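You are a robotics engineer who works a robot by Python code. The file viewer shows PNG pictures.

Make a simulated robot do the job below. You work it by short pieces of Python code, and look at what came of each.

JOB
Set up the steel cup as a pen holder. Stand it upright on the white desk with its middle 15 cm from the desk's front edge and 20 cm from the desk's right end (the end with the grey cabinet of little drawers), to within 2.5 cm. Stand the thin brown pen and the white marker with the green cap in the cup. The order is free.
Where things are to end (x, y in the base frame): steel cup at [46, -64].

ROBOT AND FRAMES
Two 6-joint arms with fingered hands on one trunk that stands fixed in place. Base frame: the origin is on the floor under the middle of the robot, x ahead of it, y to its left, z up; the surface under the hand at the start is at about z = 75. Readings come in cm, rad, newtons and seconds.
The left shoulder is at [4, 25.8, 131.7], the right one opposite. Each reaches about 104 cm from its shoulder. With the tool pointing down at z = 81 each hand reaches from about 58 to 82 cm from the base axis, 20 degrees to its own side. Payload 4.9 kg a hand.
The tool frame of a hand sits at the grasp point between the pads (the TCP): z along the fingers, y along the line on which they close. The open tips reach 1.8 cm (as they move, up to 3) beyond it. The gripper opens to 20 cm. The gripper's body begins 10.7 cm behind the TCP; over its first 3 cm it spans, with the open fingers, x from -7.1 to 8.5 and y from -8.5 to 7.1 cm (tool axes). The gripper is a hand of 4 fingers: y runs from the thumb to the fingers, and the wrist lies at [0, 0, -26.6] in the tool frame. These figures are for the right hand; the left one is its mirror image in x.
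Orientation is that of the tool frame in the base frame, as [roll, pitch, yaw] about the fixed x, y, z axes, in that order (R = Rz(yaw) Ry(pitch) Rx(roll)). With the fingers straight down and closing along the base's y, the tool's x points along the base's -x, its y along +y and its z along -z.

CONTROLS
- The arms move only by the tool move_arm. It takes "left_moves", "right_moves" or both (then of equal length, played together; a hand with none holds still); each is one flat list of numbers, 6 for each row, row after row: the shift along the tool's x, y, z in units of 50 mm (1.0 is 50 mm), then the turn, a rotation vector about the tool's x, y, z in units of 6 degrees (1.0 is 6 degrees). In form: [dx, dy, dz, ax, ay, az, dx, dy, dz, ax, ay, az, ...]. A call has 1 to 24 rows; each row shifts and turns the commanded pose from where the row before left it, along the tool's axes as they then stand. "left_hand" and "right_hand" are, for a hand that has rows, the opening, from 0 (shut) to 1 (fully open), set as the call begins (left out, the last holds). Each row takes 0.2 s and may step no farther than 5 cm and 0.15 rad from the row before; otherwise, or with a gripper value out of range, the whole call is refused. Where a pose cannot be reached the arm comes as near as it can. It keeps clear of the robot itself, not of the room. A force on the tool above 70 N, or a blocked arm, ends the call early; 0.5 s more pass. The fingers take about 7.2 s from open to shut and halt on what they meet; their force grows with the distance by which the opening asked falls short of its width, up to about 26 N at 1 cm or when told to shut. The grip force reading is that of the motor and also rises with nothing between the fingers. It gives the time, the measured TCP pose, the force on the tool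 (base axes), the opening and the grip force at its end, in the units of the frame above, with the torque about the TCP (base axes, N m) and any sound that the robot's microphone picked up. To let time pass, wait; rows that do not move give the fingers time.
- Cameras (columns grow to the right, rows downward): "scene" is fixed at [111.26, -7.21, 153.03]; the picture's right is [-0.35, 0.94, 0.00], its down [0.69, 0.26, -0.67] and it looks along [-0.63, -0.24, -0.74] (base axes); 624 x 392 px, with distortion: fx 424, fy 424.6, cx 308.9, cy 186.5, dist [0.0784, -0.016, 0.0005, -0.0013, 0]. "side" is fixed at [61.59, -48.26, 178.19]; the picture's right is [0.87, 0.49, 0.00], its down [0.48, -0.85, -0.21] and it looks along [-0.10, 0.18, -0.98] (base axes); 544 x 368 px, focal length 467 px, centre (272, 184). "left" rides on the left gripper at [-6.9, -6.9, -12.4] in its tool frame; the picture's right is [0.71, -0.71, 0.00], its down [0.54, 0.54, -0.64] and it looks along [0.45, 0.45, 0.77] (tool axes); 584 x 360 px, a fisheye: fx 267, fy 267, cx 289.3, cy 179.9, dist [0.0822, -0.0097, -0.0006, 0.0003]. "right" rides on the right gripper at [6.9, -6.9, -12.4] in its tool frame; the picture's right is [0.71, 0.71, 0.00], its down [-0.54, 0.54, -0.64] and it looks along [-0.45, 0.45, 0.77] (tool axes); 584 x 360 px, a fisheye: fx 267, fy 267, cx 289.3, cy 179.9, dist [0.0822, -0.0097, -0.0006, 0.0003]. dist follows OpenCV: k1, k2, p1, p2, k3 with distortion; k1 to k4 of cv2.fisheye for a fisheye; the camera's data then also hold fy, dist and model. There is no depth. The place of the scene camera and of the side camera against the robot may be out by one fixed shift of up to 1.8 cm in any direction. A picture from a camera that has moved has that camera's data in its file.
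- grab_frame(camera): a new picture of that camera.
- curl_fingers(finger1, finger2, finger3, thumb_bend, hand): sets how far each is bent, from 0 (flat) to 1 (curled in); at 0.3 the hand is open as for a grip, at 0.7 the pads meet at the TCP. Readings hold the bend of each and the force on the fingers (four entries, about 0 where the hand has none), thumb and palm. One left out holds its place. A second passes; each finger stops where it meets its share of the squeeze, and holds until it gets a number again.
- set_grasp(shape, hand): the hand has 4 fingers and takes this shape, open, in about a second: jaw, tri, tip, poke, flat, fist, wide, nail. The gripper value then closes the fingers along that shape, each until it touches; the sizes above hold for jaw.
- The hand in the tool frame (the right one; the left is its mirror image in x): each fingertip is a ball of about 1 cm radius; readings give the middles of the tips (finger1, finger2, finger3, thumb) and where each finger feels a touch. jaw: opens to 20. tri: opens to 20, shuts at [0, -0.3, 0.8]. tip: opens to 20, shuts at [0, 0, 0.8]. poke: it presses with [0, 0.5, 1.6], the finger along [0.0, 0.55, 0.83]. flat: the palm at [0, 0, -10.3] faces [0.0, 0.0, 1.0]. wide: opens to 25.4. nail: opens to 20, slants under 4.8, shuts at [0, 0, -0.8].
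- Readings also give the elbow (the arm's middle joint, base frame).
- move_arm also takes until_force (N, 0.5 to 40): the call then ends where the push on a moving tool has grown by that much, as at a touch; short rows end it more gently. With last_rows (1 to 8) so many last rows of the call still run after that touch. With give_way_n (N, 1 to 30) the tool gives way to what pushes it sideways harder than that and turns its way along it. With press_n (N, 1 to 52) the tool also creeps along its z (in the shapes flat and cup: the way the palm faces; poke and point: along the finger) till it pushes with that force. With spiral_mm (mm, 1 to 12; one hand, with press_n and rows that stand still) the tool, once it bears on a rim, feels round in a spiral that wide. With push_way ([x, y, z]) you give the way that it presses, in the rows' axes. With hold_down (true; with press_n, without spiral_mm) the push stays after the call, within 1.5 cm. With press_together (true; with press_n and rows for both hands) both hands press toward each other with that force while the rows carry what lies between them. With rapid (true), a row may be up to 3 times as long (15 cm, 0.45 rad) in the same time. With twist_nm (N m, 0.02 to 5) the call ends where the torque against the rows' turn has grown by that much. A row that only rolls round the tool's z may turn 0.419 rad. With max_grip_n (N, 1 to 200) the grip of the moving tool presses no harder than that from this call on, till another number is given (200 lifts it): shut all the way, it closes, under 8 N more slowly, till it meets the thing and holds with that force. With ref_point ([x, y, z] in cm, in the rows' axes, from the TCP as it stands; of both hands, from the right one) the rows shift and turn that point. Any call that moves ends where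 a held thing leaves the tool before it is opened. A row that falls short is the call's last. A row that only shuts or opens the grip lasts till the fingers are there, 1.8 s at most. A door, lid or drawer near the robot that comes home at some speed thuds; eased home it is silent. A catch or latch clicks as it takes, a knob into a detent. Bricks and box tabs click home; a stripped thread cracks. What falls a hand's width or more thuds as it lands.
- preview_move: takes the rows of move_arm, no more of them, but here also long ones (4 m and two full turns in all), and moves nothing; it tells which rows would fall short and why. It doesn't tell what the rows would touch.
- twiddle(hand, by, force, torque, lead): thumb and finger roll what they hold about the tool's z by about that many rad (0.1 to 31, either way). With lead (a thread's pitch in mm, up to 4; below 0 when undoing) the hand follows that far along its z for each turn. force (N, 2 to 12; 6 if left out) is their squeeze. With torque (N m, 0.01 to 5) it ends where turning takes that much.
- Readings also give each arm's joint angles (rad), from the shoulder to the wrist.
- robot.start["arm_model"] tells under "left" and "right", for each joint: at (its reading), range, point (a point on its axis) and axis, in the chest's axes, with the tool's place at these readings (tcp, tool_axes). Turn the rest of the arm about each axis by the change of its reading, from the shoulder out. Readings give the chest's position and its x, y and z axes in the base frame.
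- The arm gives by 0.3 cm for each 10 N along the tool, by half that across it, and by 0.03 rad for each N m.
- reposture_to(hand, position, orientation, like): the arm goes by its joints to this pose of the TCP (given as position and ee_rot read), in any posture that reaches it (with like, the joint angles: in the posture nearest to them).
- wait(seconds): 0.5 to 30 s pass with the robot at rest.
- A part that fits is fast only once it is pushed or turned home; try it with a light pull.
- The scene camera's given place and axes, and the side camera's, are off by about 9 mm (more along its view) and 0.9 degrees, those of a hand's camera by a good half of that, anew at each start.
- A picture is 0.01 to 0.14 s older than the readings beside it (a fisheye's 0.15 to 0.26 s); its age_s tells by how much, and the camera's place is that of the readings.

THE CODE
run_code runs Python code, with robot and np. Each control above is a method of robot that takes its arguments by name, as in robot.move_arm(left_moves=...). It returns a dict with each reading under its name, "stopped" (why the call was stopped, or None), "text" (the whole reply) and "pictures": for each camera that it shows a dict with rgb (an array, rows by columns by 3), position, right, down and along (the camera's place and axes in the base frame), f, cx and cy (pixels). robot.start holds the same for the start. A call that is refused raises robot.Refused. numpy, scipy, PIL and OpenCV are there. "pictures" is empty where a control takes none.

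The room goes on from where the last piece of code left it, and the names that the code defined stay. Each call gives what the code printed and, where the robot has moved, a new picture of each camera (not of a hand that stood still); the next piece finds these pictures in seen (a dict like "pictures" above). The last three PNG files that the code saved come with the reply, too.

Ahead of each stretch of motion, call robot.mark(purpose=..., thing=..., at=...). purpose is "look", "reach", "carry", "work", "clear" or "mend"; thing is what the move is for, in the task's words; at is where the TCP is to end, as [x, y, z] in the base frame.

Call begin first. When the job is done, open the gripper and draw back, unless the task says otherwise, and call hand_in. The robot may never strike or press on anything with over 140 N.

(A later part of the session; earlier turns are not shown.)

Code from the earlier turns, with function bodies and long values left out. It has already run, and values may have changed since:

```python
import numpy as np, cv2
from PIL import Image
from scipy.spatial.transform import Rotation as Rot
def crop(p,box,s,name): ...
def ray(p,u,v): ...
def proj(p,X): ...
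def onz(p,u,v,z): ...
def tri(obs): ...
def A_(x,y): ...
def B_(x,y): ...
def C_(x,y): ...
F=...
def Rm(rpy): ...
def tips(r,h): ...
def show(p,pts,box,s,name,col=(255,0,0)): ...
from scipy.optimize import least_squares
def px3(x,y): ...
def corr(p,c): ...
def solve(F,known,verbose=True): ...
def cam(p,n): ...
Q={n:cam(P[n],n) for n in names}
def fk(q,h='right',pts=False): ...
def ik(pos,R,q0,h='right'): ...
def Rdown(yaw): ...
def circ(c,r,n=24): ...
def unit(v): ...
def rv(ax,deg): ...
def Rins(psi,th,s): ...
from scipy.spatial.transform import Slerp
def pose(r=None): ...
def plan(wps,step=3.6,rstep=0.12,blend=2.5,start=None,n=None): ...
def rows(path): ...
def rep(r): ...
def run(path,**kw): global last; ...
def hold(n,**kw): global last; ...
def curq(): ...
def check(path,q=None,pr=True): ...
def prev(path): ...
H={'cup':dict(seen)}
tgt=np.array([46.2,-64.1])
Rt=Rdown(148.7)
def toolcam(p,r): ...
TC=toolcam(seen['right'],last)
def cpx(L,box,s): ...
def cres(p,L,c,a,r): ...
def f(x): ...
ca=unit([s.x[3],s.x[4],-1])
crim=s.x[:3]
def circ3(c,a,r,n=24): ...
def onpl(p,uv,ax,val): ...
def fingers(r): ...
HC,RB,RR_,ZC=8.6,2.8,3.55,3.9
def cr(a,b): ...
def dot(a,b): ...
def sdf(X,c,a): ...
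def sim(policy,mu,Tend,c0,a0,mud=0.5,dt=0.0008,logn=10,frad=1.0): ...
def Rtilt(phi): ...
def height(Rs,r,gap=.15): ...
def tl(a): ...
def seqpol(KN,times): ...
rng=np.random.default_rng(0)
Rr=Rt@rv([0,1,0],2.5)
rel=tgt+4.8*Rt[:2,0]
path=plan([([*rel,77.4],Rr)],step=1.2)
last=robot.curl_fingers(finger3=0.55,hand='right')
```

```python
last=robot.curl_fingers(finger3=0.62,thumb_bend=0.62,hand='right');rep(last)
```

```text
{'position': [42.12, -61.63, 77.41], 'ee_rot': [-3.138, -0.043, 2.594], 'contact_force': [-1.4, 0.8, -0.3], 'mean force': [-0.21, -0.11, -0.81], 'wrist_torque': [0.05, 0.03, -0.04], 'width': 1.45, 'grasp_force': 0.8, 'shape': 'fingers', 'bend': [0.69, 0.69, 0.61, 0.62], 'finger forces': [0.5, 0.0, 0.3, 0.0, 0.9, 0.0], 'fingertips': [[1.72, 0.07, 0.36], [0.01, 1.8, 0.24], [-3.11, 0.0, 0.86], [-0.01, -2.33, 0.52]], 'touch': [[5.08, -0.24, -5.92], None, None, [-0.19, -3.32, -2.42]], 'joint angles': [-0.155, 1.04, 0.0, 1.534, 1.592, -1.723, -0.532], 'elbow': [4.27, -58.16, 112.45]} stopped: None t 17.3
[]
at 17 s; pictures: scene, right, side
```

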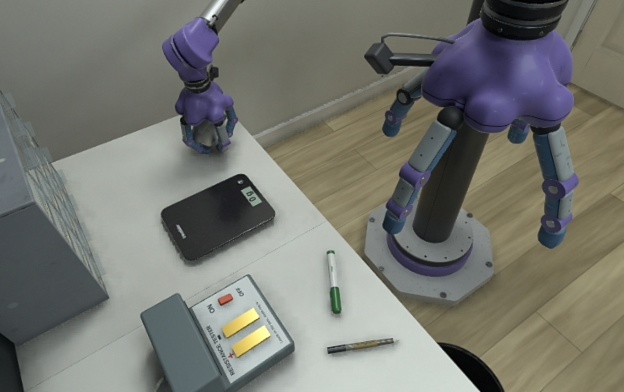

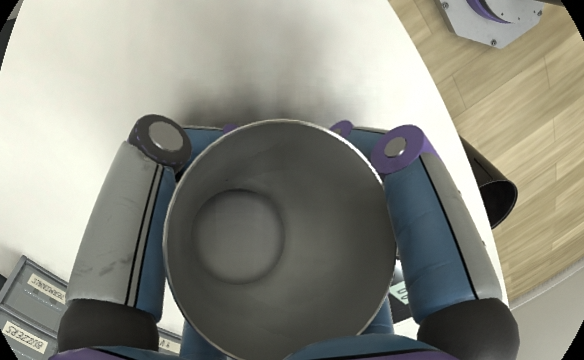

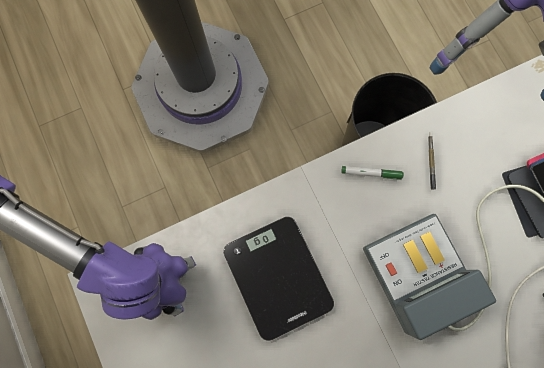

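```python
last=robot.curl_fingers(finger3=0.53,hand='right');rep(last)
```

```text
{'position': [42.12, -61.64, 77.41], 'ee_rot': [-3.138, -0.043, 2.594], 'contact_force': [0.3, -0.2, -0.3], 'mean force': [0.09, -0.08, -0.57], 'wrist_torque': [-0.02, -0.01, -0.01], 'width': 1.29, 'grasp_force': 0.3, 'shape': 'fingers', 'bend': [0.69, 0.69, 0.57, 0.63], 'finger forces': [0.1, 0.3, 0.2, 0.1, 0.4, 0.0], 'fingertips': [[1.72, 0.07, 0.36], [0.04, 1.86, 0.13], [-4.32, -0.03, 0.75], [-0.05, -2.12, 0.49]], 'touch': [None, [-0.51, 1.7, -0.47], None, None], 'joint angles': [-0.155, 1.04, 0.0, 1.534, 1.592, -1.723, -0.532], 'elbow': [4.27, -58.16, 112.45]} stopped: None t 18.6
[]
at 19 s; pictures: scene, side
```

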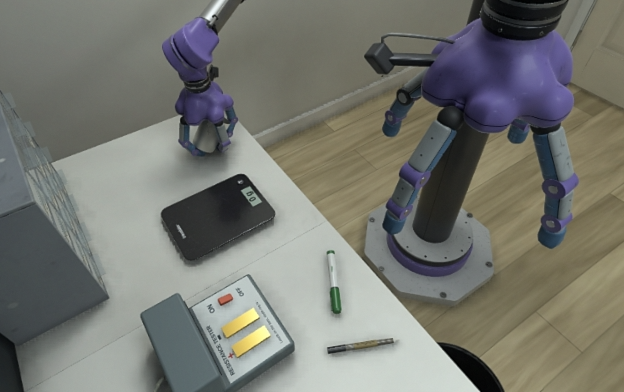

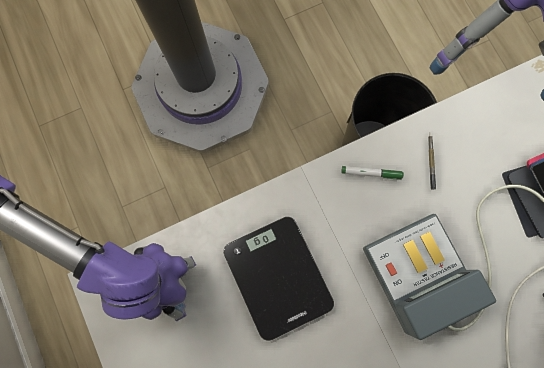

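```python
def grab(c):
    g=robot.grab_frame(camera=c);return g['pictures'][c]
g=grab('right');show(g,[],(130,100,450,360),4,'a.png');show(seen['scene'],[],(155,75,255,175),8,'b.png')
```

```text
at 19 s; pictures: a.png, b.png
```

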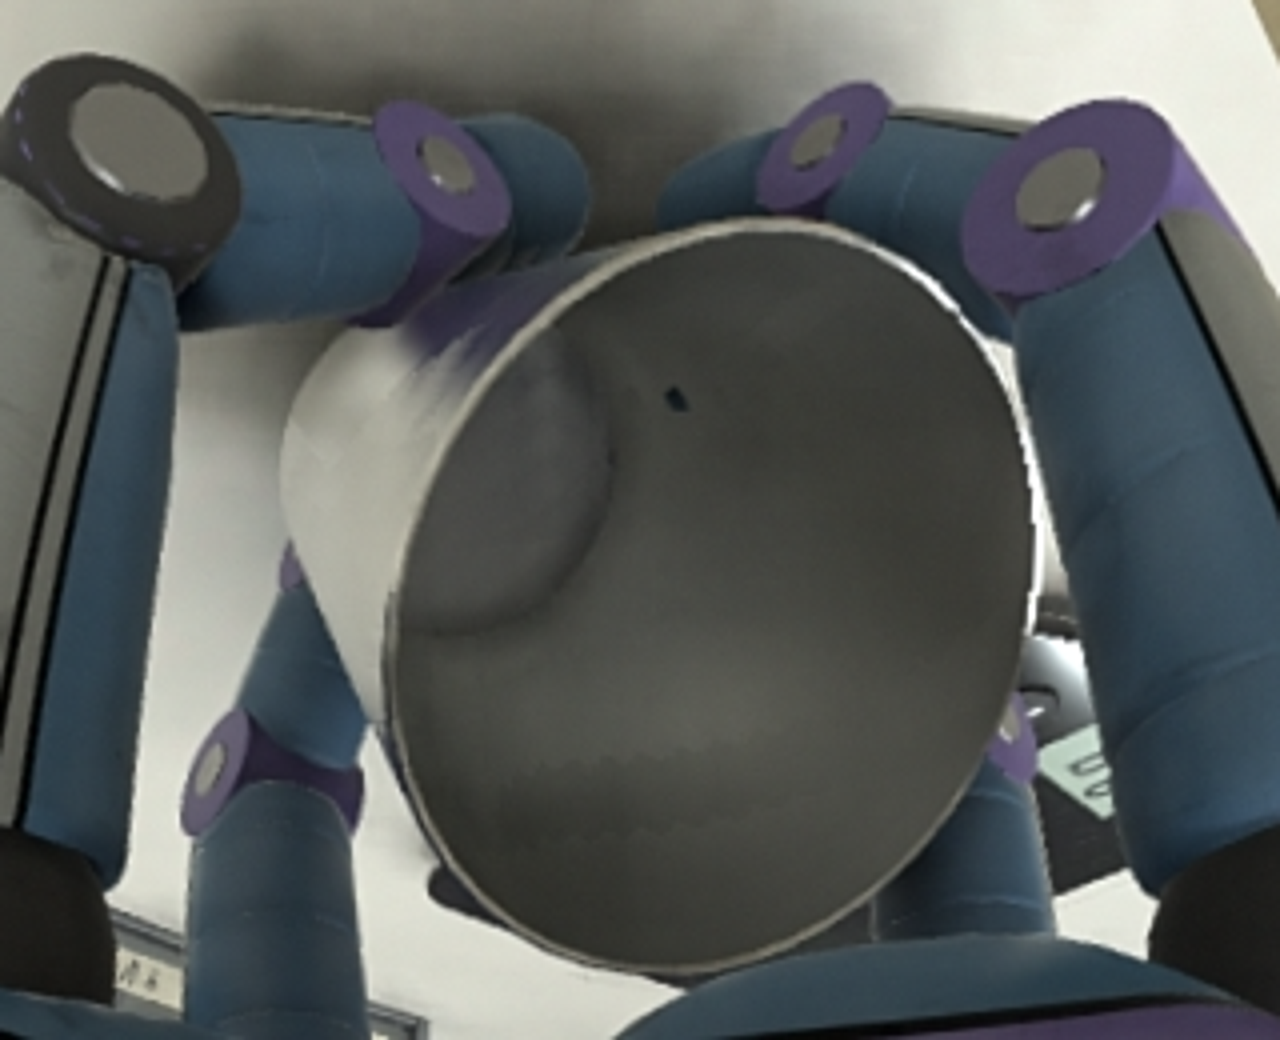

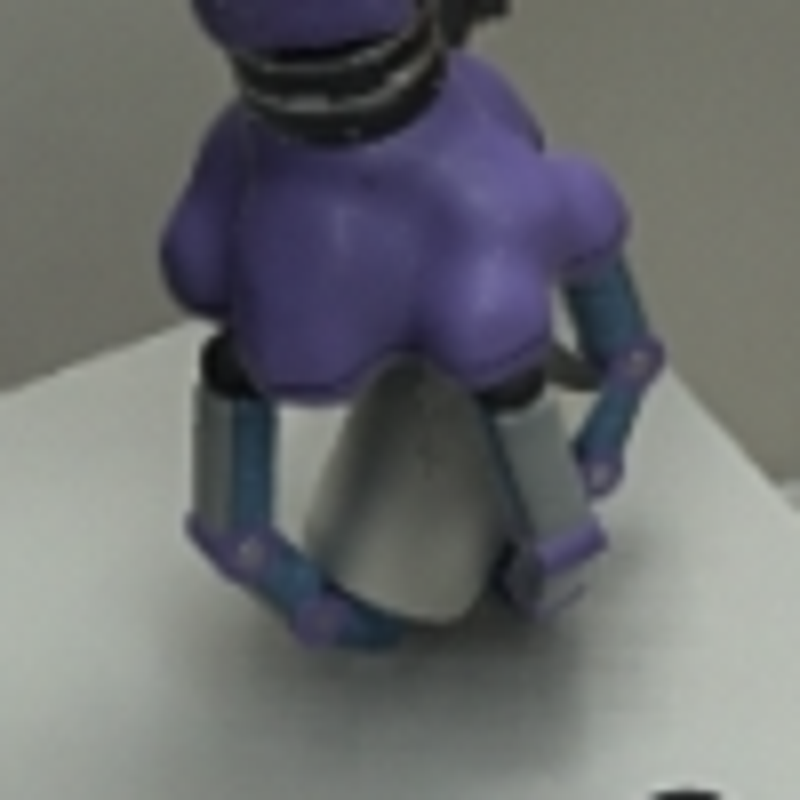

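```python
def fitcup(Lr,Lb,x0):
    def f(x):
        a=unit([x[3],x[4],-1]);c=x[:3]
        return np.r_[cres(TC,Lr,c,a,3.58),cres(TC,Lb,c-a*8.34,a,2.73)]
    s=least_squares(f,x0);a=unit([s.x[3],s.x[4],-1]);c=s.x[:3];pos,R=pose()
    b=circ3(c-8.6*a,a,2.8,72);bw=pos+b@R.T
    print('cost',s.cost,'rim',c,'axis',a,'tilt world',tl(R@a),'bottom',c-8.6*a,'lowest',b[np.argmin(bw[:,2])],bw[:,2].min(),'rim world',pos+R@c)
    return c,a
c1,a1=fitcup(cpx([(780,217),(620,255),(500,350),(420,500),(384,650),(405,800),(500,915),(660,975),(850,910),(980,760),(1040,560),(1010,390),(920,268)],(130,100),4),cpx([(565,335),(612,450),(580,560),(500,620),(420,632)],(130,100),4),[2,0,-7,.6,0])
```

```text
cost 0.007824749725908582 rim [ 2.12 -0.24 -6.6 ] axis [ 0.72 -0.03 -0.7 ] tilt world 43.45347923782362 bottom [-4.05  0.01 -0.62] lowest [-2.1  -0.09  1.39] 75.93089800258984 rim world [ 40.44 -60.87  84.1 ]
at 19 s; pictures: none, as the robot has not moved
```

```python
last=robot.curl_fingers(finger3=0.42,hand='right');rep(last)
g=grab('right');show(g,[],(130,100,450,360),4,'a.png');show(grab('scene'),[],(155,75,255,175),8,'b.png')
```

```text
{'position': [42.13, -61.63, 77.43], 'ee_rot': [-3.138, -0.043, 2.594], 'contact_force': [-0.1, -0.1, 0.5], 'mean force': [0.01, 0.07, -0.39], 'wrist_torque': [-0.02, 0.01, 0.02], 'width': 1.48, 'grasp_force': 0.1, 'shape': 'fingers', 'bend': [0.7, 0.69, 0.45, 0.62], 'finger forces': [0.0, 0.0, 0.1, 0.1, 0.1, 0.0], 'fingertips': [[1.72, 0.07, 0.36], [0.04, 1.86, 0.13], [-7.37, -0.01, 0.92], [0.01, -2.32, 0.32]], 'joint angles': [-0.155, 1.04, 0.0, 1.534, 1.592, -1.723, -0.532], 'elbow': [4.27, -58.16, 112.45]} stopped: None t 20.5
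[]
at 20 s; pictures: scene, side, a.png, b.png
```

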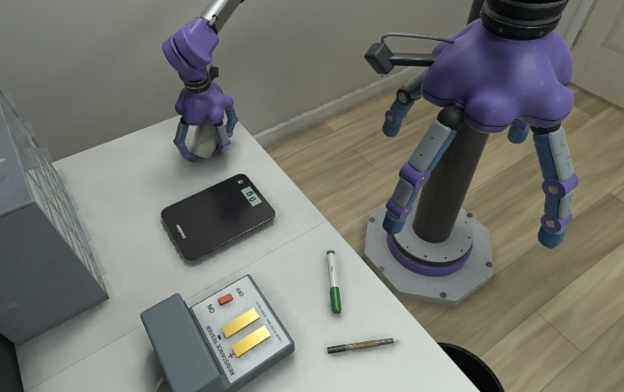

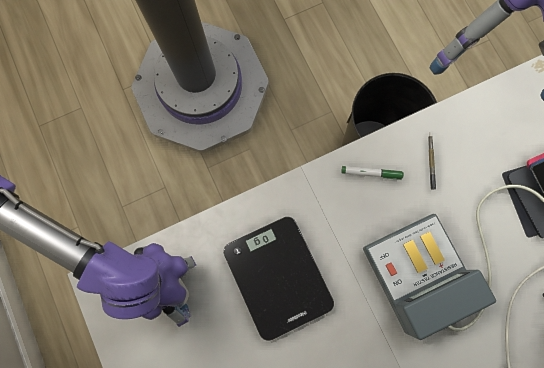

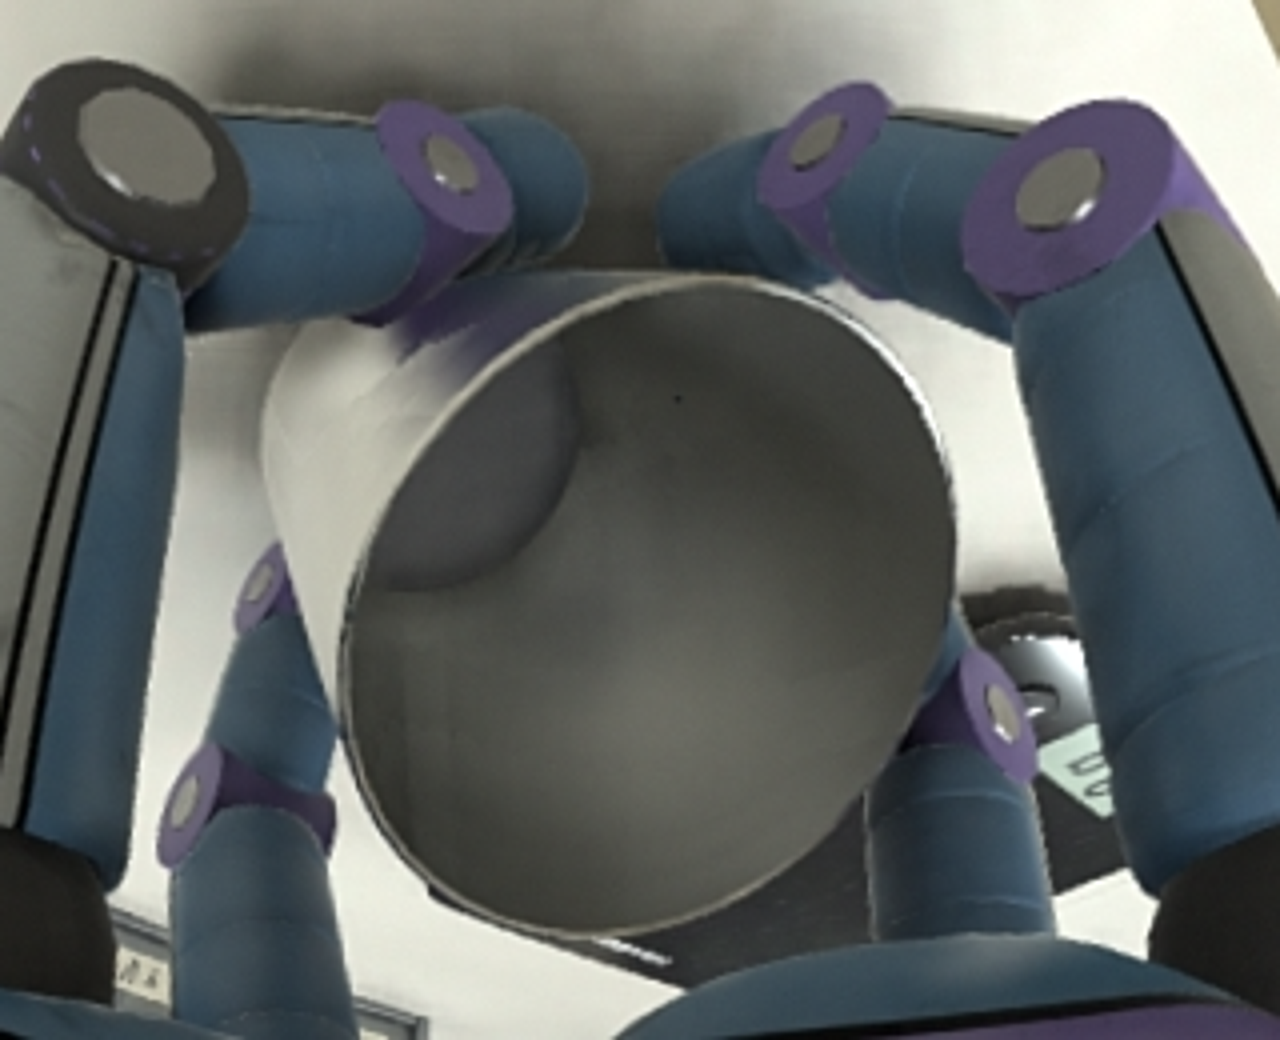

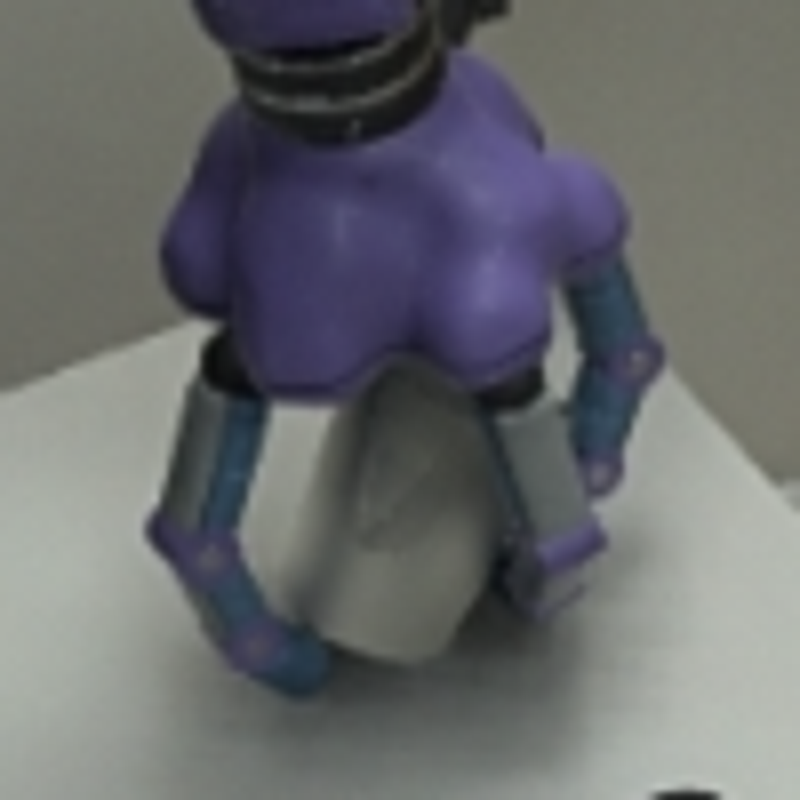

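```python
c1,a1=fitcup(cpx([(710,277),(600,293),(480,370),(385,490),(340,630),(345,770),(420,885),(570,938),(740,900),(880,770),(955,580),(940,420),(850,312)],(130,100),4),cpx([(562,340),(579,420),(550,520),(480,578),(390,587)],(130,100),4),[2,0,-7,.6,0])
```

```text
cost 0.007307350958162869 rim [ 0.99 -0.06 -6.17] axis [ 0.66  0.02 -0.75] tilt world 38.55205518490423 bottom [-4.65 -0.21  0.32] lowest [-2.54 -0.05  2.15] 75.17024377786385 rim world [ 41.49 -61.29  83.64]
at 20 s; pictures: none, as the robot has not moved
```

```python
last=robot.curl_fingers(finger3=0.33,hand='right');rep(last)
pos,R=pose();goal=pos-1.1*Rt[:,0]+[0,0,.5]
robot.mark(purpose='mend',thing='steel cup',at=list(goal))
run(plan([(goal,R)],n=6))
```

```text
{'position': [42.12, -61.63, 77.43], 'ee_rot': [-3.138, -0.043, 2.594], 'contact_force': [0.3, 0.2, -0.1], 'mean force': [-0.07, -0.18, -0.18], 'wrist_torque': [0.01, 0.02, 0.0], 'width': 1.48, 'grasp_force': 0.2, 'shape': 'fingers', 'bend': [0.7, 0.69, 0.37, 0.62], 'finger forces': [0.0, 0.1, 0.0, 0.0, 0.0, 0.0], 'fingertips': [[1.72, 0.07, 0.36], [0.04, 1.86, 0.13], [-9.18, -0.02, 0.77], [0.01, -2.32, 0.32]], 'joint angles': [-0.155, 1.04, 0.0, 1.534, 1.592, -1.723, -0.532], 'elbow': [4.27, -58.16, 112.45]} stopped: None t 21.6
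[]
{'position': [43.09, -62.14, 77.88], 'ee_rot': [-3.138, -0.043, 2.594], 'contact_force': [0.0, -1.4, 0.4], 'wrist_torque': [-0.01, -0.04, -0.03], 'width': 2.02, 'grasp_force': 0.0, 'shape': 'fingers', 'bend': [0.7, 0.69, 0.34, 0.62], 'finger forces': [0.0, 0.0, 0.0, 0.1, 0.0, 0.0], 'fingertips': [[1.72, 0.07, 0.36], [0.04, 1.86, 0.13], [-10.14, -0.03, 0.82], [-0.07, -2.88, 0.78]], 'joint angles': [-0.106, 1.016, 0.0, 1.499, 1.587, -1.766, -0.541], 'elbow': [5.31, -57.51, 111.84]} stopped: None t 23.3
["right joints allow a turn about the tool's z of: [3.491, -2.443]"]
at 23 s; pictures: scene, right, side
```

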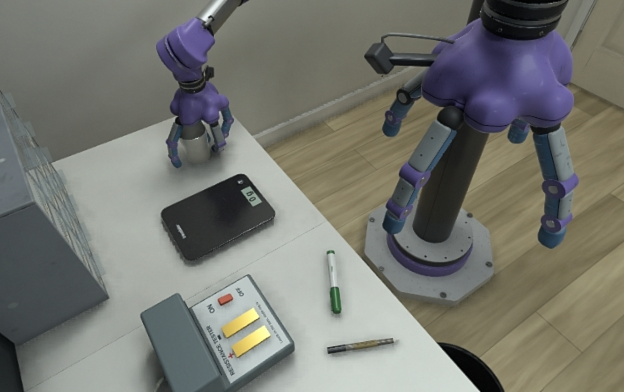

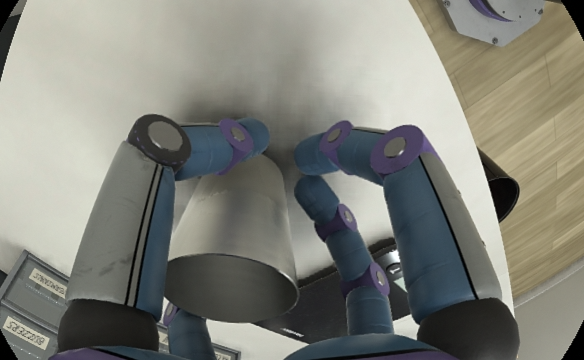

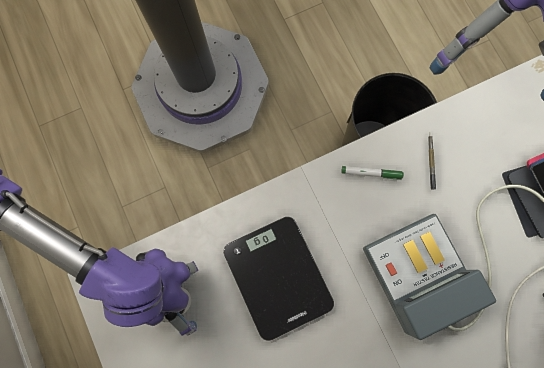

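```python
show(seen['right'],[],(130,100,450,360),4,'a.png');show(seen['scene'],[],(155,75,255,175),8,'b.png')
```

```text
at 23 s; pictures: a.png, b.png
```

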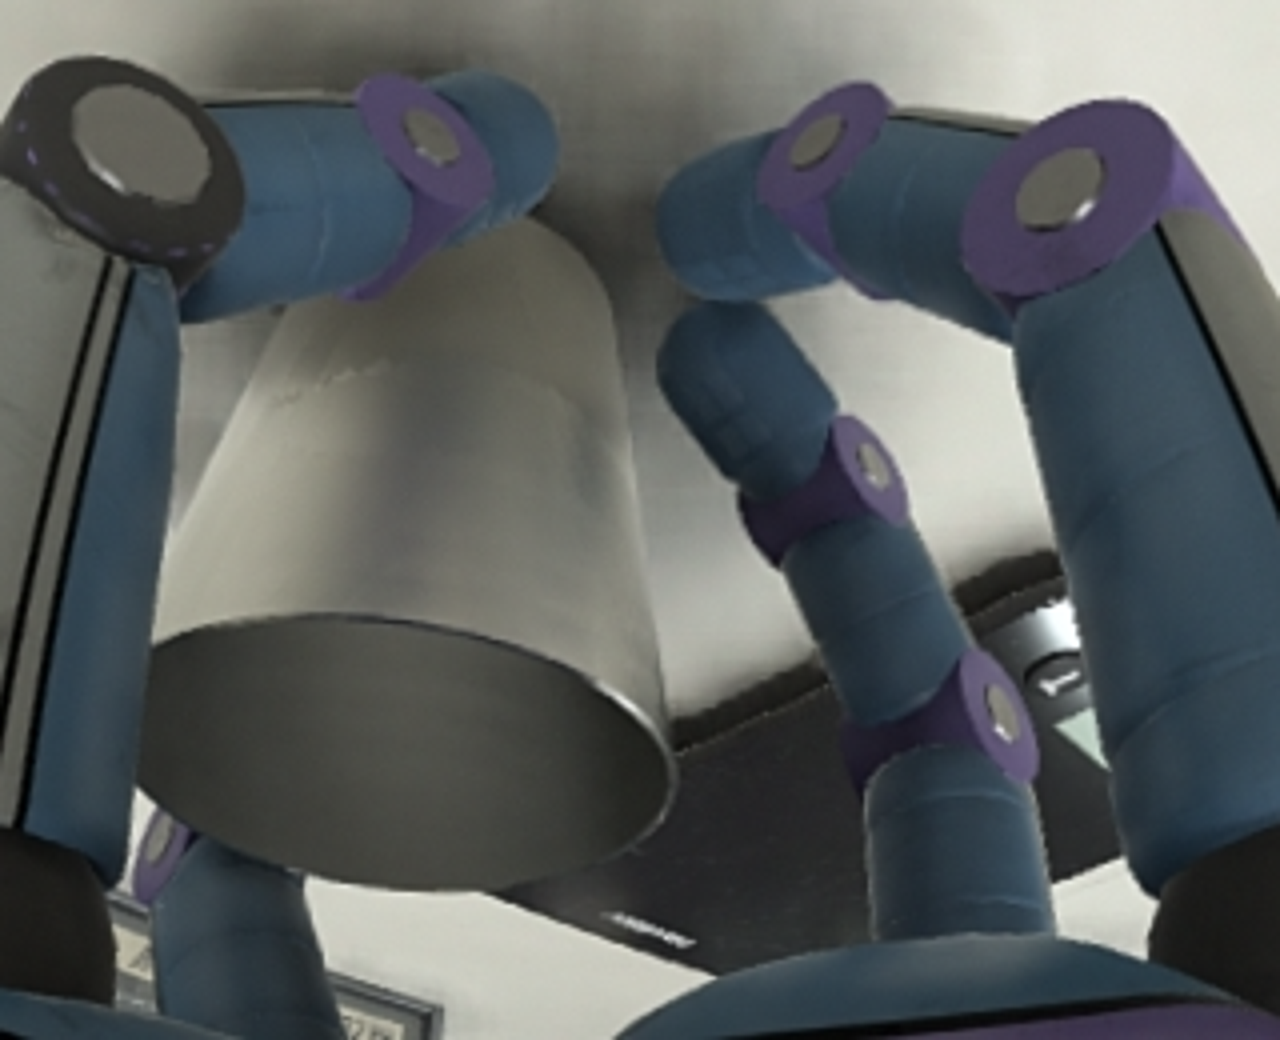

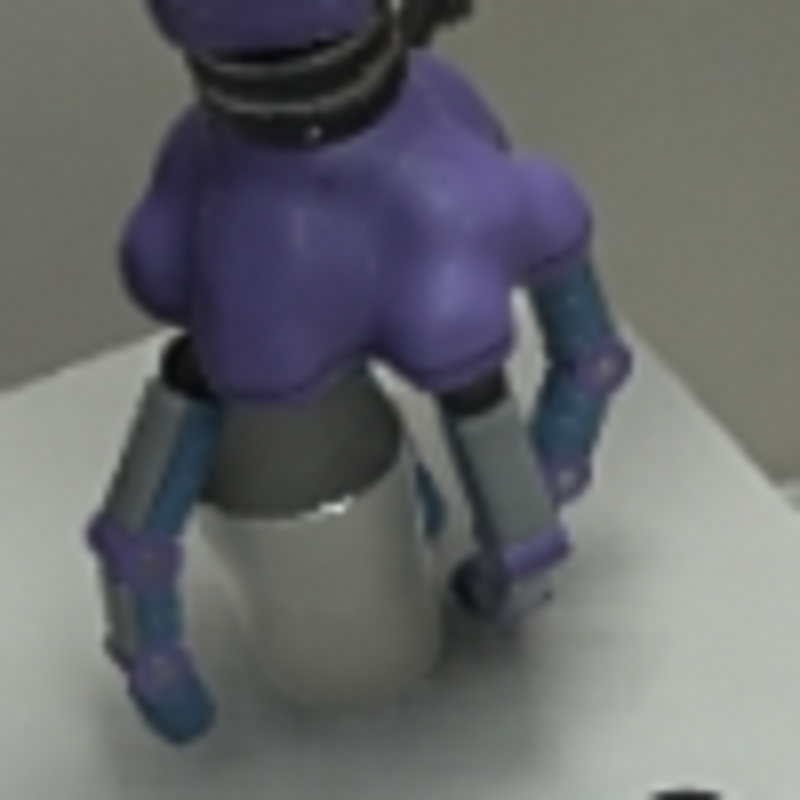

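```python
L=cpx([(160,645),(260,617),(400,620),(520,648),(620,700),(678,775),(650,830),(560,875),(440,889),(300,873),(200,830),(142,780)],(130,100),4)
p0=cam(seen['right'],'right')
s=least_squares(lambda x:cres(p0,L,x[:3],np.array([0,0,1.]),3.58),[46.5,-64,83.7]);print(s.x,s.cost)
pos,R=pose();print('in tool',R.T@(s.x-pos));cupc=s.x.copy()
s=least_squares(lambda x:cres(p0,L,x[:3],unit([x[3],x[4],1.]),3.58),[46.5,-64,83.7,0,0]);print(s.x,s.cost)
print('scale',[onz(Q['side'],*px3(*xy),76.9)[:2] for xy in [(665,735),(872,645),(1007,922),(797,1027)]])
print('tester',[onz(Q['side'],*px3(*xy),78.5)[:2] for xy in [(1091,745),(1305,643)]],[tri([(Q['side'],*px3(*a)),(Q['scene'],*px3(*b))]) for a,b in [((1212,925),(532,880)),((1258,1018),(422,945)),((1305,643),(883,1030))]])
F2={k:tri([(Q[p['name']],u,v) for p,u,v in F[k]])[0] for k in F}
for k in ('mk_end','mk_cap','pen_dark','pen_light'): print(k,F2[k])
```

```text
[ 46.75 -64.58  83.8 ] 0.012813878242841624
in tool [-4.14 -0.2  -6.1 ]
[ 46.82 -64.58  83.76  -0.01   0.  ] 0.011924702720346458
scale [array([ 48.69, -49.99]), array([ 58.57, -37.18]), array([ 76.03, -49.68]), array([ 66.64, -62.87])]
tester [array([ 75.41, -36.17]), array([ 85.42, -22.47])] [(array([ 86.31, -43.45,  85.24]), [0.08, 0.08]), (array([ 91.49, -47.22,  84.84]), [0.0, 0.0]), (array([ 85.34, -22.38,  78.55]), [0.13, 0.13])]
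mk_end [ 63.39 -22.75  75.85]
mk_cap [ 76.35 -17.17  76.  ]
pen_dark [ 83.4  -16.78  75.51]
pen_light [77.57 -6.05 75.62]
at 23 s; pictures: none, as the robot has not moved
```

```python
pos,R=pose();goal=pos+[0,0,10]
path=plan([(goal,R)],step=2.2)
if prev(path):
    robot.mark(purpose='clear',thing='steel cup',at=list(goal))
    last=robot.curl_fingers(finger2=0.54,thumb_bend=0.54,hand='right');rep(last)
    if last['right_fingertips'][1][1]>3:
        run(path)
        if not last['stopped'] and last['right_position'][2]>87:
            robot.mark(purpose='reach',thing='white marker with the green cap',at=[65.9,-21.7,75.5])
            last=robot.set_grasp(shape='nail',hand='right');rep(last)
```

```text
every row is in reach
right fingertips at the last pose, as now bent (base frame): [[41.6, -61.2, 87.7], [44.0, -60.6, 87.7], [51.6, -67.4, 86.7], [41.5, -64.7, 87.1]]
{'position': [43.09, -62.15, 77.88], 'ee_rot': [-3.138, -0.043, 2.594], 'contact_force': [-0.3, 0.4, 0.0], 'mean force': [0.21, -0.28, 0.02], 'wrist_torque': [0.02, -0.01, -0.01], 'width': 3.8, 'grasp_force': 0.0, 'shape': 'fingers', 'bend': [0.7, 0.61, 0.33, 0.54], 'finger forces': [0.1, 0.1, 0.0, 0.1, 0.0, 0.0], 'fingertips': [[1.72, 0.07, 0.36], [0.0, 3.29, 0.49], [-10.21, 0.01, 0.79], [-0.01, -4.87, 0.78]], 'joint angles': [-0.106, 1.016, 0.0, 1.499, 1.587, -1.766, -0.541], 'elbow': [5.31, -57.51, 111.84]} stopped: None t 24.6
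[]
{'position': [42.87, -62.12, 87.98], 'ee_rot': [-3.137, -0.04, 2.596], 'contact_force': [0.3, 0.1, -0.6], 'wrist_torque': [0.02, -0.01, 0.02], 'width': 3.86, 'grasp_force': 0.0, 'shape': 'fingers', 'bend': [0.7, 0.54, 0.33, 0.54], 'finger forces': [0.1, 0.0, 0.0, 0.0, 0.0, 0.1], 'fingertips': [[1.72, 0.07, 0.36], [-0.01, 4.96, 0.76], [-10.21, 0.01, 0.79], [0.02, -5.07, 0.8]], 'joint angles': [-0.298, 1.443, 0.0, 1.658, 1.902, -1.576, -0.473], 'elbow': [5.45, -62.91, 126.15]} stopped: None t 26.5
["right joints allow a turn about the tool's z of: [3.491, -2.443]"]
{'position': [42.89, -62.11, 87.98], 'ee_rot': [-3.139, -0.042, 2.595], 'contact_force': [-0.2, -0.4, 0.5], 'wrist_torque': [0.0, 0.01, 0.01], 'width': 19.14, 'grasp_force': 0.1, 'shape': 'nail', 'bend': [0.0, 0.31, 0.0, 0.32], 'finger forces': [0.0, 0.1, 0.0, 0.1, 0.0, 0.0], 'fingertips': [[14.08, 0.01, -0.87], [-0.03, 10.82, 0.86], [-14.06, -0.02, -0.93], [-0.03, -10.93, 0.86]], 'joint angles': [-0.297, 1.442, 0.0, 1.658, 1.904, -1.576, -0.475], 'elbow': [5.65, -62.41, 125.99]} stopped: None t 27.4
[]
at 27 s; pictures: scene, right, side
```

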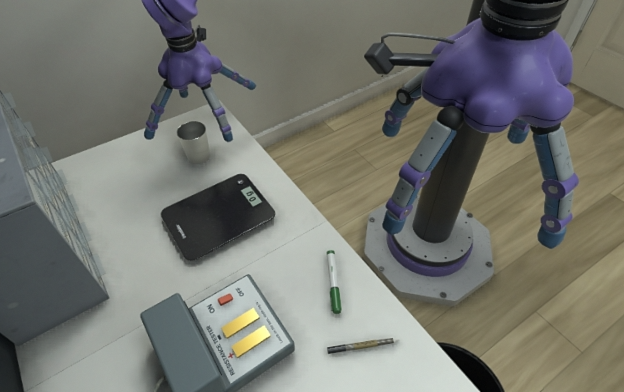

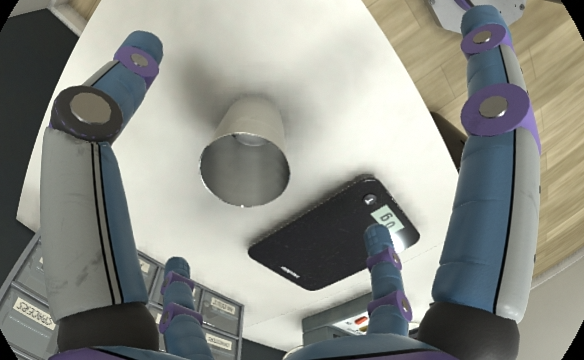

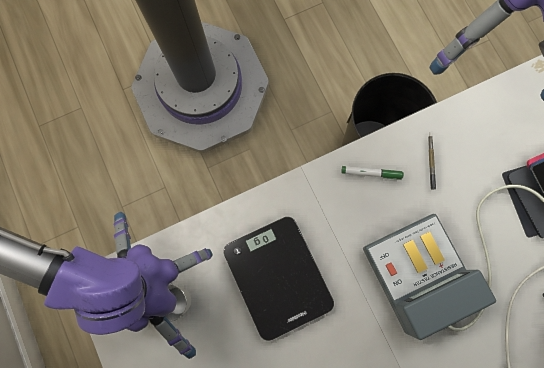

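```python
H['up']=dict(seen)
print(proj(Q['scene'],[[63.95,-50.92,83.5+h] for h in (26.6,30,33,36)]))
ma=unit((F2['mk_end']-F2['mk_cap'])*[1,1,0]);myaw=np.degrees(np.arctan2(ma[1],ma[0]))%360;print(myaw)
mg=F2['mk_end']-2.3*ma;print(mg)
Rk=Rdown(myaw-7)@rv([0,1,0],-15);print(Rk)
def jplan(goal,Rg,qseed,pre=[],post=[],nk=6,**kw):
    qa=curq()
    for p,R in pre: qa,_=ik(np.array(p,float),R,qa)
    qb,e=ik(np.array(goal,float),Rg,qseed);print('goal q',qb,round(e,2))
    wp=[fk(qa*(1-t)+qb*t) for t in np.linspace(0,1,nk+1)[1:-1]]
    return plan(pre+wp+[(goal,Rg)]+post,**kw)
hov=np.array([mg[0],mg[1],82.])
pos,R=pose();Rmid=Slerp([0,1],Rot.from_matrix([R,Rk]))(.45).as_matrix()
path=plan([(np.r_[pos[:2]*.55+hov[:2]*.45,88.5],Rmid),(hov,Rk)],step=2.6,blend=4)
check(path);prev(path)
for p,R in path: print(p+R@[-14.6,0,-1.3],p+R@[0,-11,.8],p+R@[14.6,0,-1.3])
```

```text
[[172.64  92.94]
 [166.94  75.22]
 [161.51  58.39]
 [155.65  40.29]]
203.2766449421577
[ 65.5  -21.84  75.85]
[[-0.93 -0.28  0.25]
 [-0.27  0.96  0.07]
 [-0.26  0.   -0.97]]
[ 43.41 -61.18  88.01] [-0.03  0.02 -1.  ] [-0.25  1.38  0.    1.67  1.87 -1.64 -0.45] 0.0
[ 44.46 -59.32  88.06] [-0.02  0.02 -1.  ] [-0.16  1.28  0.    1.7   1.82 -1.76 -0.42] 0.0
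[ 45.66 -57.17  88.12] [-0.    0.01 -1.  ] [-0.09  1.18  0.    1.73  1.78 -1.87 -0.39] 0.0
[ 46.87 -55.03  88.18] [ 0.02  0.01 -1.  ] [-0.03  1.09  0.    1.75  1.74 -1.96 -0.37] 0.0
[ 48.07 -52.89  88.24] [ 0.03  0.01 -1.  ] [ 0.02  1.    0.    1.77  1.7  -2.05 -0.36] 0.0
[ 49.27 -50.74  88.3 ] [ 0.05  0.01 -1.  ] [ 0.06  0.91  0.    1.79  1.67 -2.13 -0.35] 0.0
[ 50.47 -48.61  88.32] [ 0.06  0.01 -1.  ] [ 0.11  0.82  0.    1.8   1.63 -2.2  -0.35] 0.0
[ 51.67 -46.47  88.27] [ 0.08  0.01 -1.  ] [ 0.14  0.73  0.    1.81  1.59 -2.27 -0.36] 0.0
[ 52.86 -44.35  88.1 ] [ 0.09  0.01 -1.  ] [ 0.17  0.65  0.    1.81  1.54 -2.32 -0.39] 0.0
[ 54.04 -42.25  87.77] [ 0.11  0.02 -0.99] [ 0.2   0.57  0.    1.8   1.48 -2.35 -0.42] 0.0
[ 55.22 -40.16  87.3 ] [ 0.13  0.02 -0.99] [ 0.22  0.49  0.    1.79  1.41 -2.36 -0.48] 0.0
[ 56.38 -38.08  86.75] [ 0.14  0.02 -0.99] [ 0.24  0.41  0.    1.78  1.33 -2.36 -0.54] 0.0
[ 57.55 -36.    86.15] [ 0.16  0.03 -0.99] [ 0.25  0.34  0.    1.76  1.25 -2.34 -0.62] 0.0
[ 58.72 -33.92  85.55] [ 0.17  0.03 -0.98] [ 0.27  0.27  0.    1.74  1.16 -2.31 -0.7 ] 0.0
[ 59.88 -31.85  84.94] [ 0.18  0.04 -0.98] [ 0.28  0.2   0.    1.71  1.07 -2.28 -0.78] 0.0
[ 61.05 -29.77  84.33] [ 0.2   0.04 -0.98] [ 0.3   0.14  0.    1.68  0.99 -2.23 -0.86] 0.0
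[ 62.21 -27.69  83.72] [ 0.21  0.05 -0.98] [ 0.31  0.09  0.    1.65  0.9  -2.18 -0.95] 0.0
[ 63.38 -25.62  83.11] [ 0.23  0.06 -0.97] [ 0.33  0.03  0.    1.62  0.82 -2.13 -1.03] 0.0
[ 64.44 -23.73  82.55] [ 0.24  0.06 -0.97] [ 0.34 -0.01  0.    1.58  0.76 -2.07 -1.1 ] 0.0
[ 65.15 -22.47  82.18] [ 0.24  0.07 -0.97] [ 0.35 -0.04  0.    1.55  0.72 -2.04 -1.14] 0.0
[ 65.5  -21.84  82.  ] [ 0.25  0.07 -0.97] [ 0.36 -0.05  0.    1.54  0.7  -2.02 -1.17] 0.0
every row is in reach
right fingertips at the last pose, as now bent (base frame): [[52.2, -25.8, 79.2], [62.6, -11.3, 81.3], [78.6, -18.0, 87.0], [68.8, -32.1, 81.1]]
[ 55.4  -69.72  88.67] [ 37.14 -71.49  87.21] [ 30.48 -54.55  89.89]
[ 56.06 -68.55  88.79] [ 37.85 -70.67  87.2 ] [ 30.84 -53.86  89.82]
[ 57.37 -66.19  89.04] [ 39.28 -69.01  87.2 ] [ 31.6  -52.48  89.68]
[ 58.84 -63.48  89.33] [ 40.92 -67.09  87.2 ] [ 32.49 -50.9   89.51]
[ 60.29 -60.75  89.62] [ 42.58 -65.15  87.2 ] [ 33.41 -49.34  89.34]
[ 61.7  -58.01  89.92] [ 44.25 -63.18  87.22] [ 34.36 -47.79  89.17]
[ 63.08 -55.26  90.21] [ 45.93 -61.2   87.23] [ 35.33 -46.26  88.98]
[ 64.44 -52.51  90.47] [ 47.61 -59.2   87.23] [ 36.34 -44.73  88.77]
[ 65.75 -49.76  90.66] [ 49.29 -57.18  87.16] [ 37.38 -43.22  88.48]
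[ 67.03 -47.02  90.73] [ 50.96 -55.16  86.98] [ 38.44 -41.72  88.07]
[ 68.27 -44.3   90.63] [ 52.63 -53.13  86.64] [ 39.52 -40.24  87.5 ]
[ 69.47 -41.59  90.39] [ 54.29 -51.09  86.17] [ 40.63 -38.77  86.79]
[ 70.64 -38.9   90.07] [ 55.94 -49.04  85.63] [ 41.77 -37.31  86.  ]
[ 71.77 -36.21  89.7 ] [ 57.59 -46.97  85.05] [ 42.93 -35.86  85.17]
[ 72.87 -33.52  89.32] [ 59.24 -44.89  84.47] [ 44.12 -34.41  84.33]
[ 73.95 -30.84  88.94] [ 60.89 -42.78  83.9 ] [ 45.34 -32.95  83.49]
[ 74.99 -28.16  88.55] [ 62.54 -40.65  83.33] [ 46.59 -31.5   82.65]
[ 76.01 -25.48  88.16] [ 64.18 -38.5   82.77] [ 47.87 -30.04  81.81]
[ 76.99 -22.81  87.76] [ 65.82 -36.34  82.21] [ 49.18 -28.57  80.98]
[ 77.87 -20.39  87.4 ] [ 67.3  -34.35  81.72] [ 50.4  -27.23  80.23]
[ 78.43 -18.79  87.16] [ 68.29 -33.01  81.39] [ 51.22 -26.34  79.73]
[ 78.71 -17.98  87.03] [ 68.78 -32.34  81.23] [ 51.64 -25.89  79.48]
at 27 s; pictures: scene, side
```

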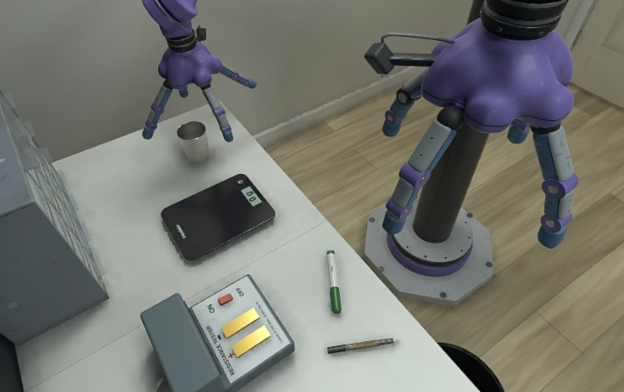

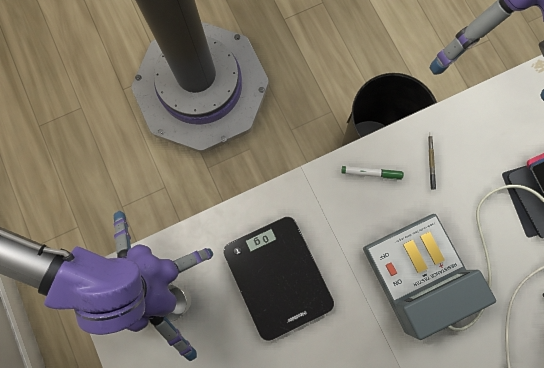

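```python
robot.mark(purpose='reach',thing='white marker with the green cap',at=[65.5,-21.8,75.6])
run(path,right_hand=0.16)
```

```text
{'position': [65.41, -21.78, 81.97], 'ee_rot': [3.138, 0.265, -2.854], 'contact_force': [-0.1, -0.1, -0.2], 'wrist_torque': [0.03, 0.01, -0.01], 'width': 3.23, 'grasp_force': 0.1, 'shape': 'nail', 'bend': [0.0, 0.69, 0.0, 0.59], 'finger forces': [0.0, 0.0, 0.0, 0.0, 0.1, 0.0], 'fingertips': [[14.33, -0.03, -1.07], [-0.01, 2.63, -0.77], [-14.56, -0.04, -1.19], [0.06, -2.6, -0.75]], 'joint angles': [0.358, -0.049, 0.0, 1.543, 0.7, -2.018, -1.171], 'elbow': [20.08, -24.05, 97.85]} stopped: None t 32.2
["right joints allow a turn about the tool's z of: [4.189, -1.745]"]
at 32 s; pictures: scene, right, side
```

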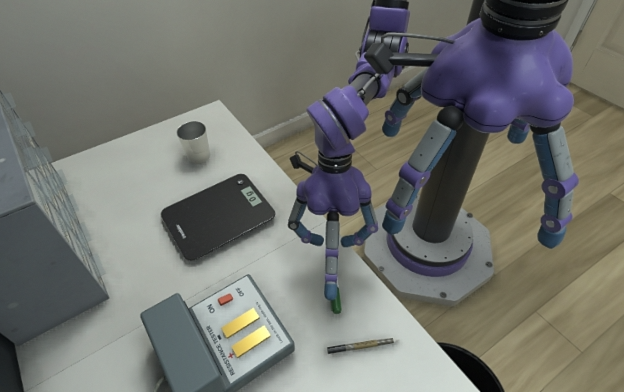

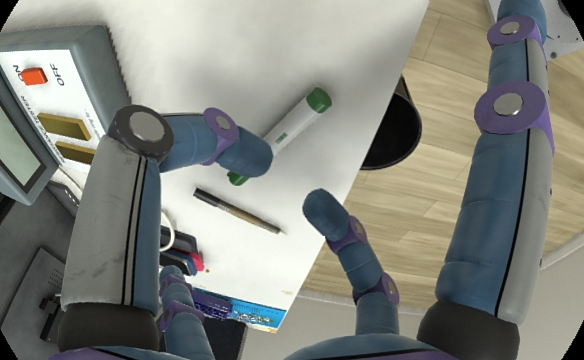

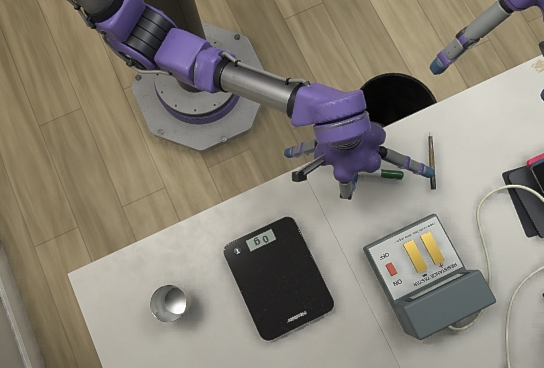

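```python
H['mk']=dict(seen);Hr={'mk':last}
pr=cam(seen['right'],'right')
e0=np.array([55.4,-26.2,75]);ed=np.array([.588,.809,0])
pts=np.vstack([F2['mk_end'],F2['mk_cap'],F2['pen_dark'],F2['pen_light'],tips(last,'right'),[e0+ed*t for t in range(-10,50,3)]])
show(pr,pts,(180,20,440,260),5,'a.png')
cp=np.vstack([circ(cupc,3.58),circ([*cupc[:2],75],2.8)])
ims=[]
for n,b in [('scene',(168,115,218,165)),('side',(145,278,195,328))]:
    show(cam(seen[n],n),cp,b,10,'t.png');ims.append(np.array(Image.open('t.png')))
show(cam(H['up']['right'],'right'),cp,(185,88,310,213),4,'t.png');ims.append(np.array(Image.open('t.png')))
Image.fromarray(np.hstack(ims)).save('t.png')
```

```text
at 32 s; pictures: a.png, t.png
```

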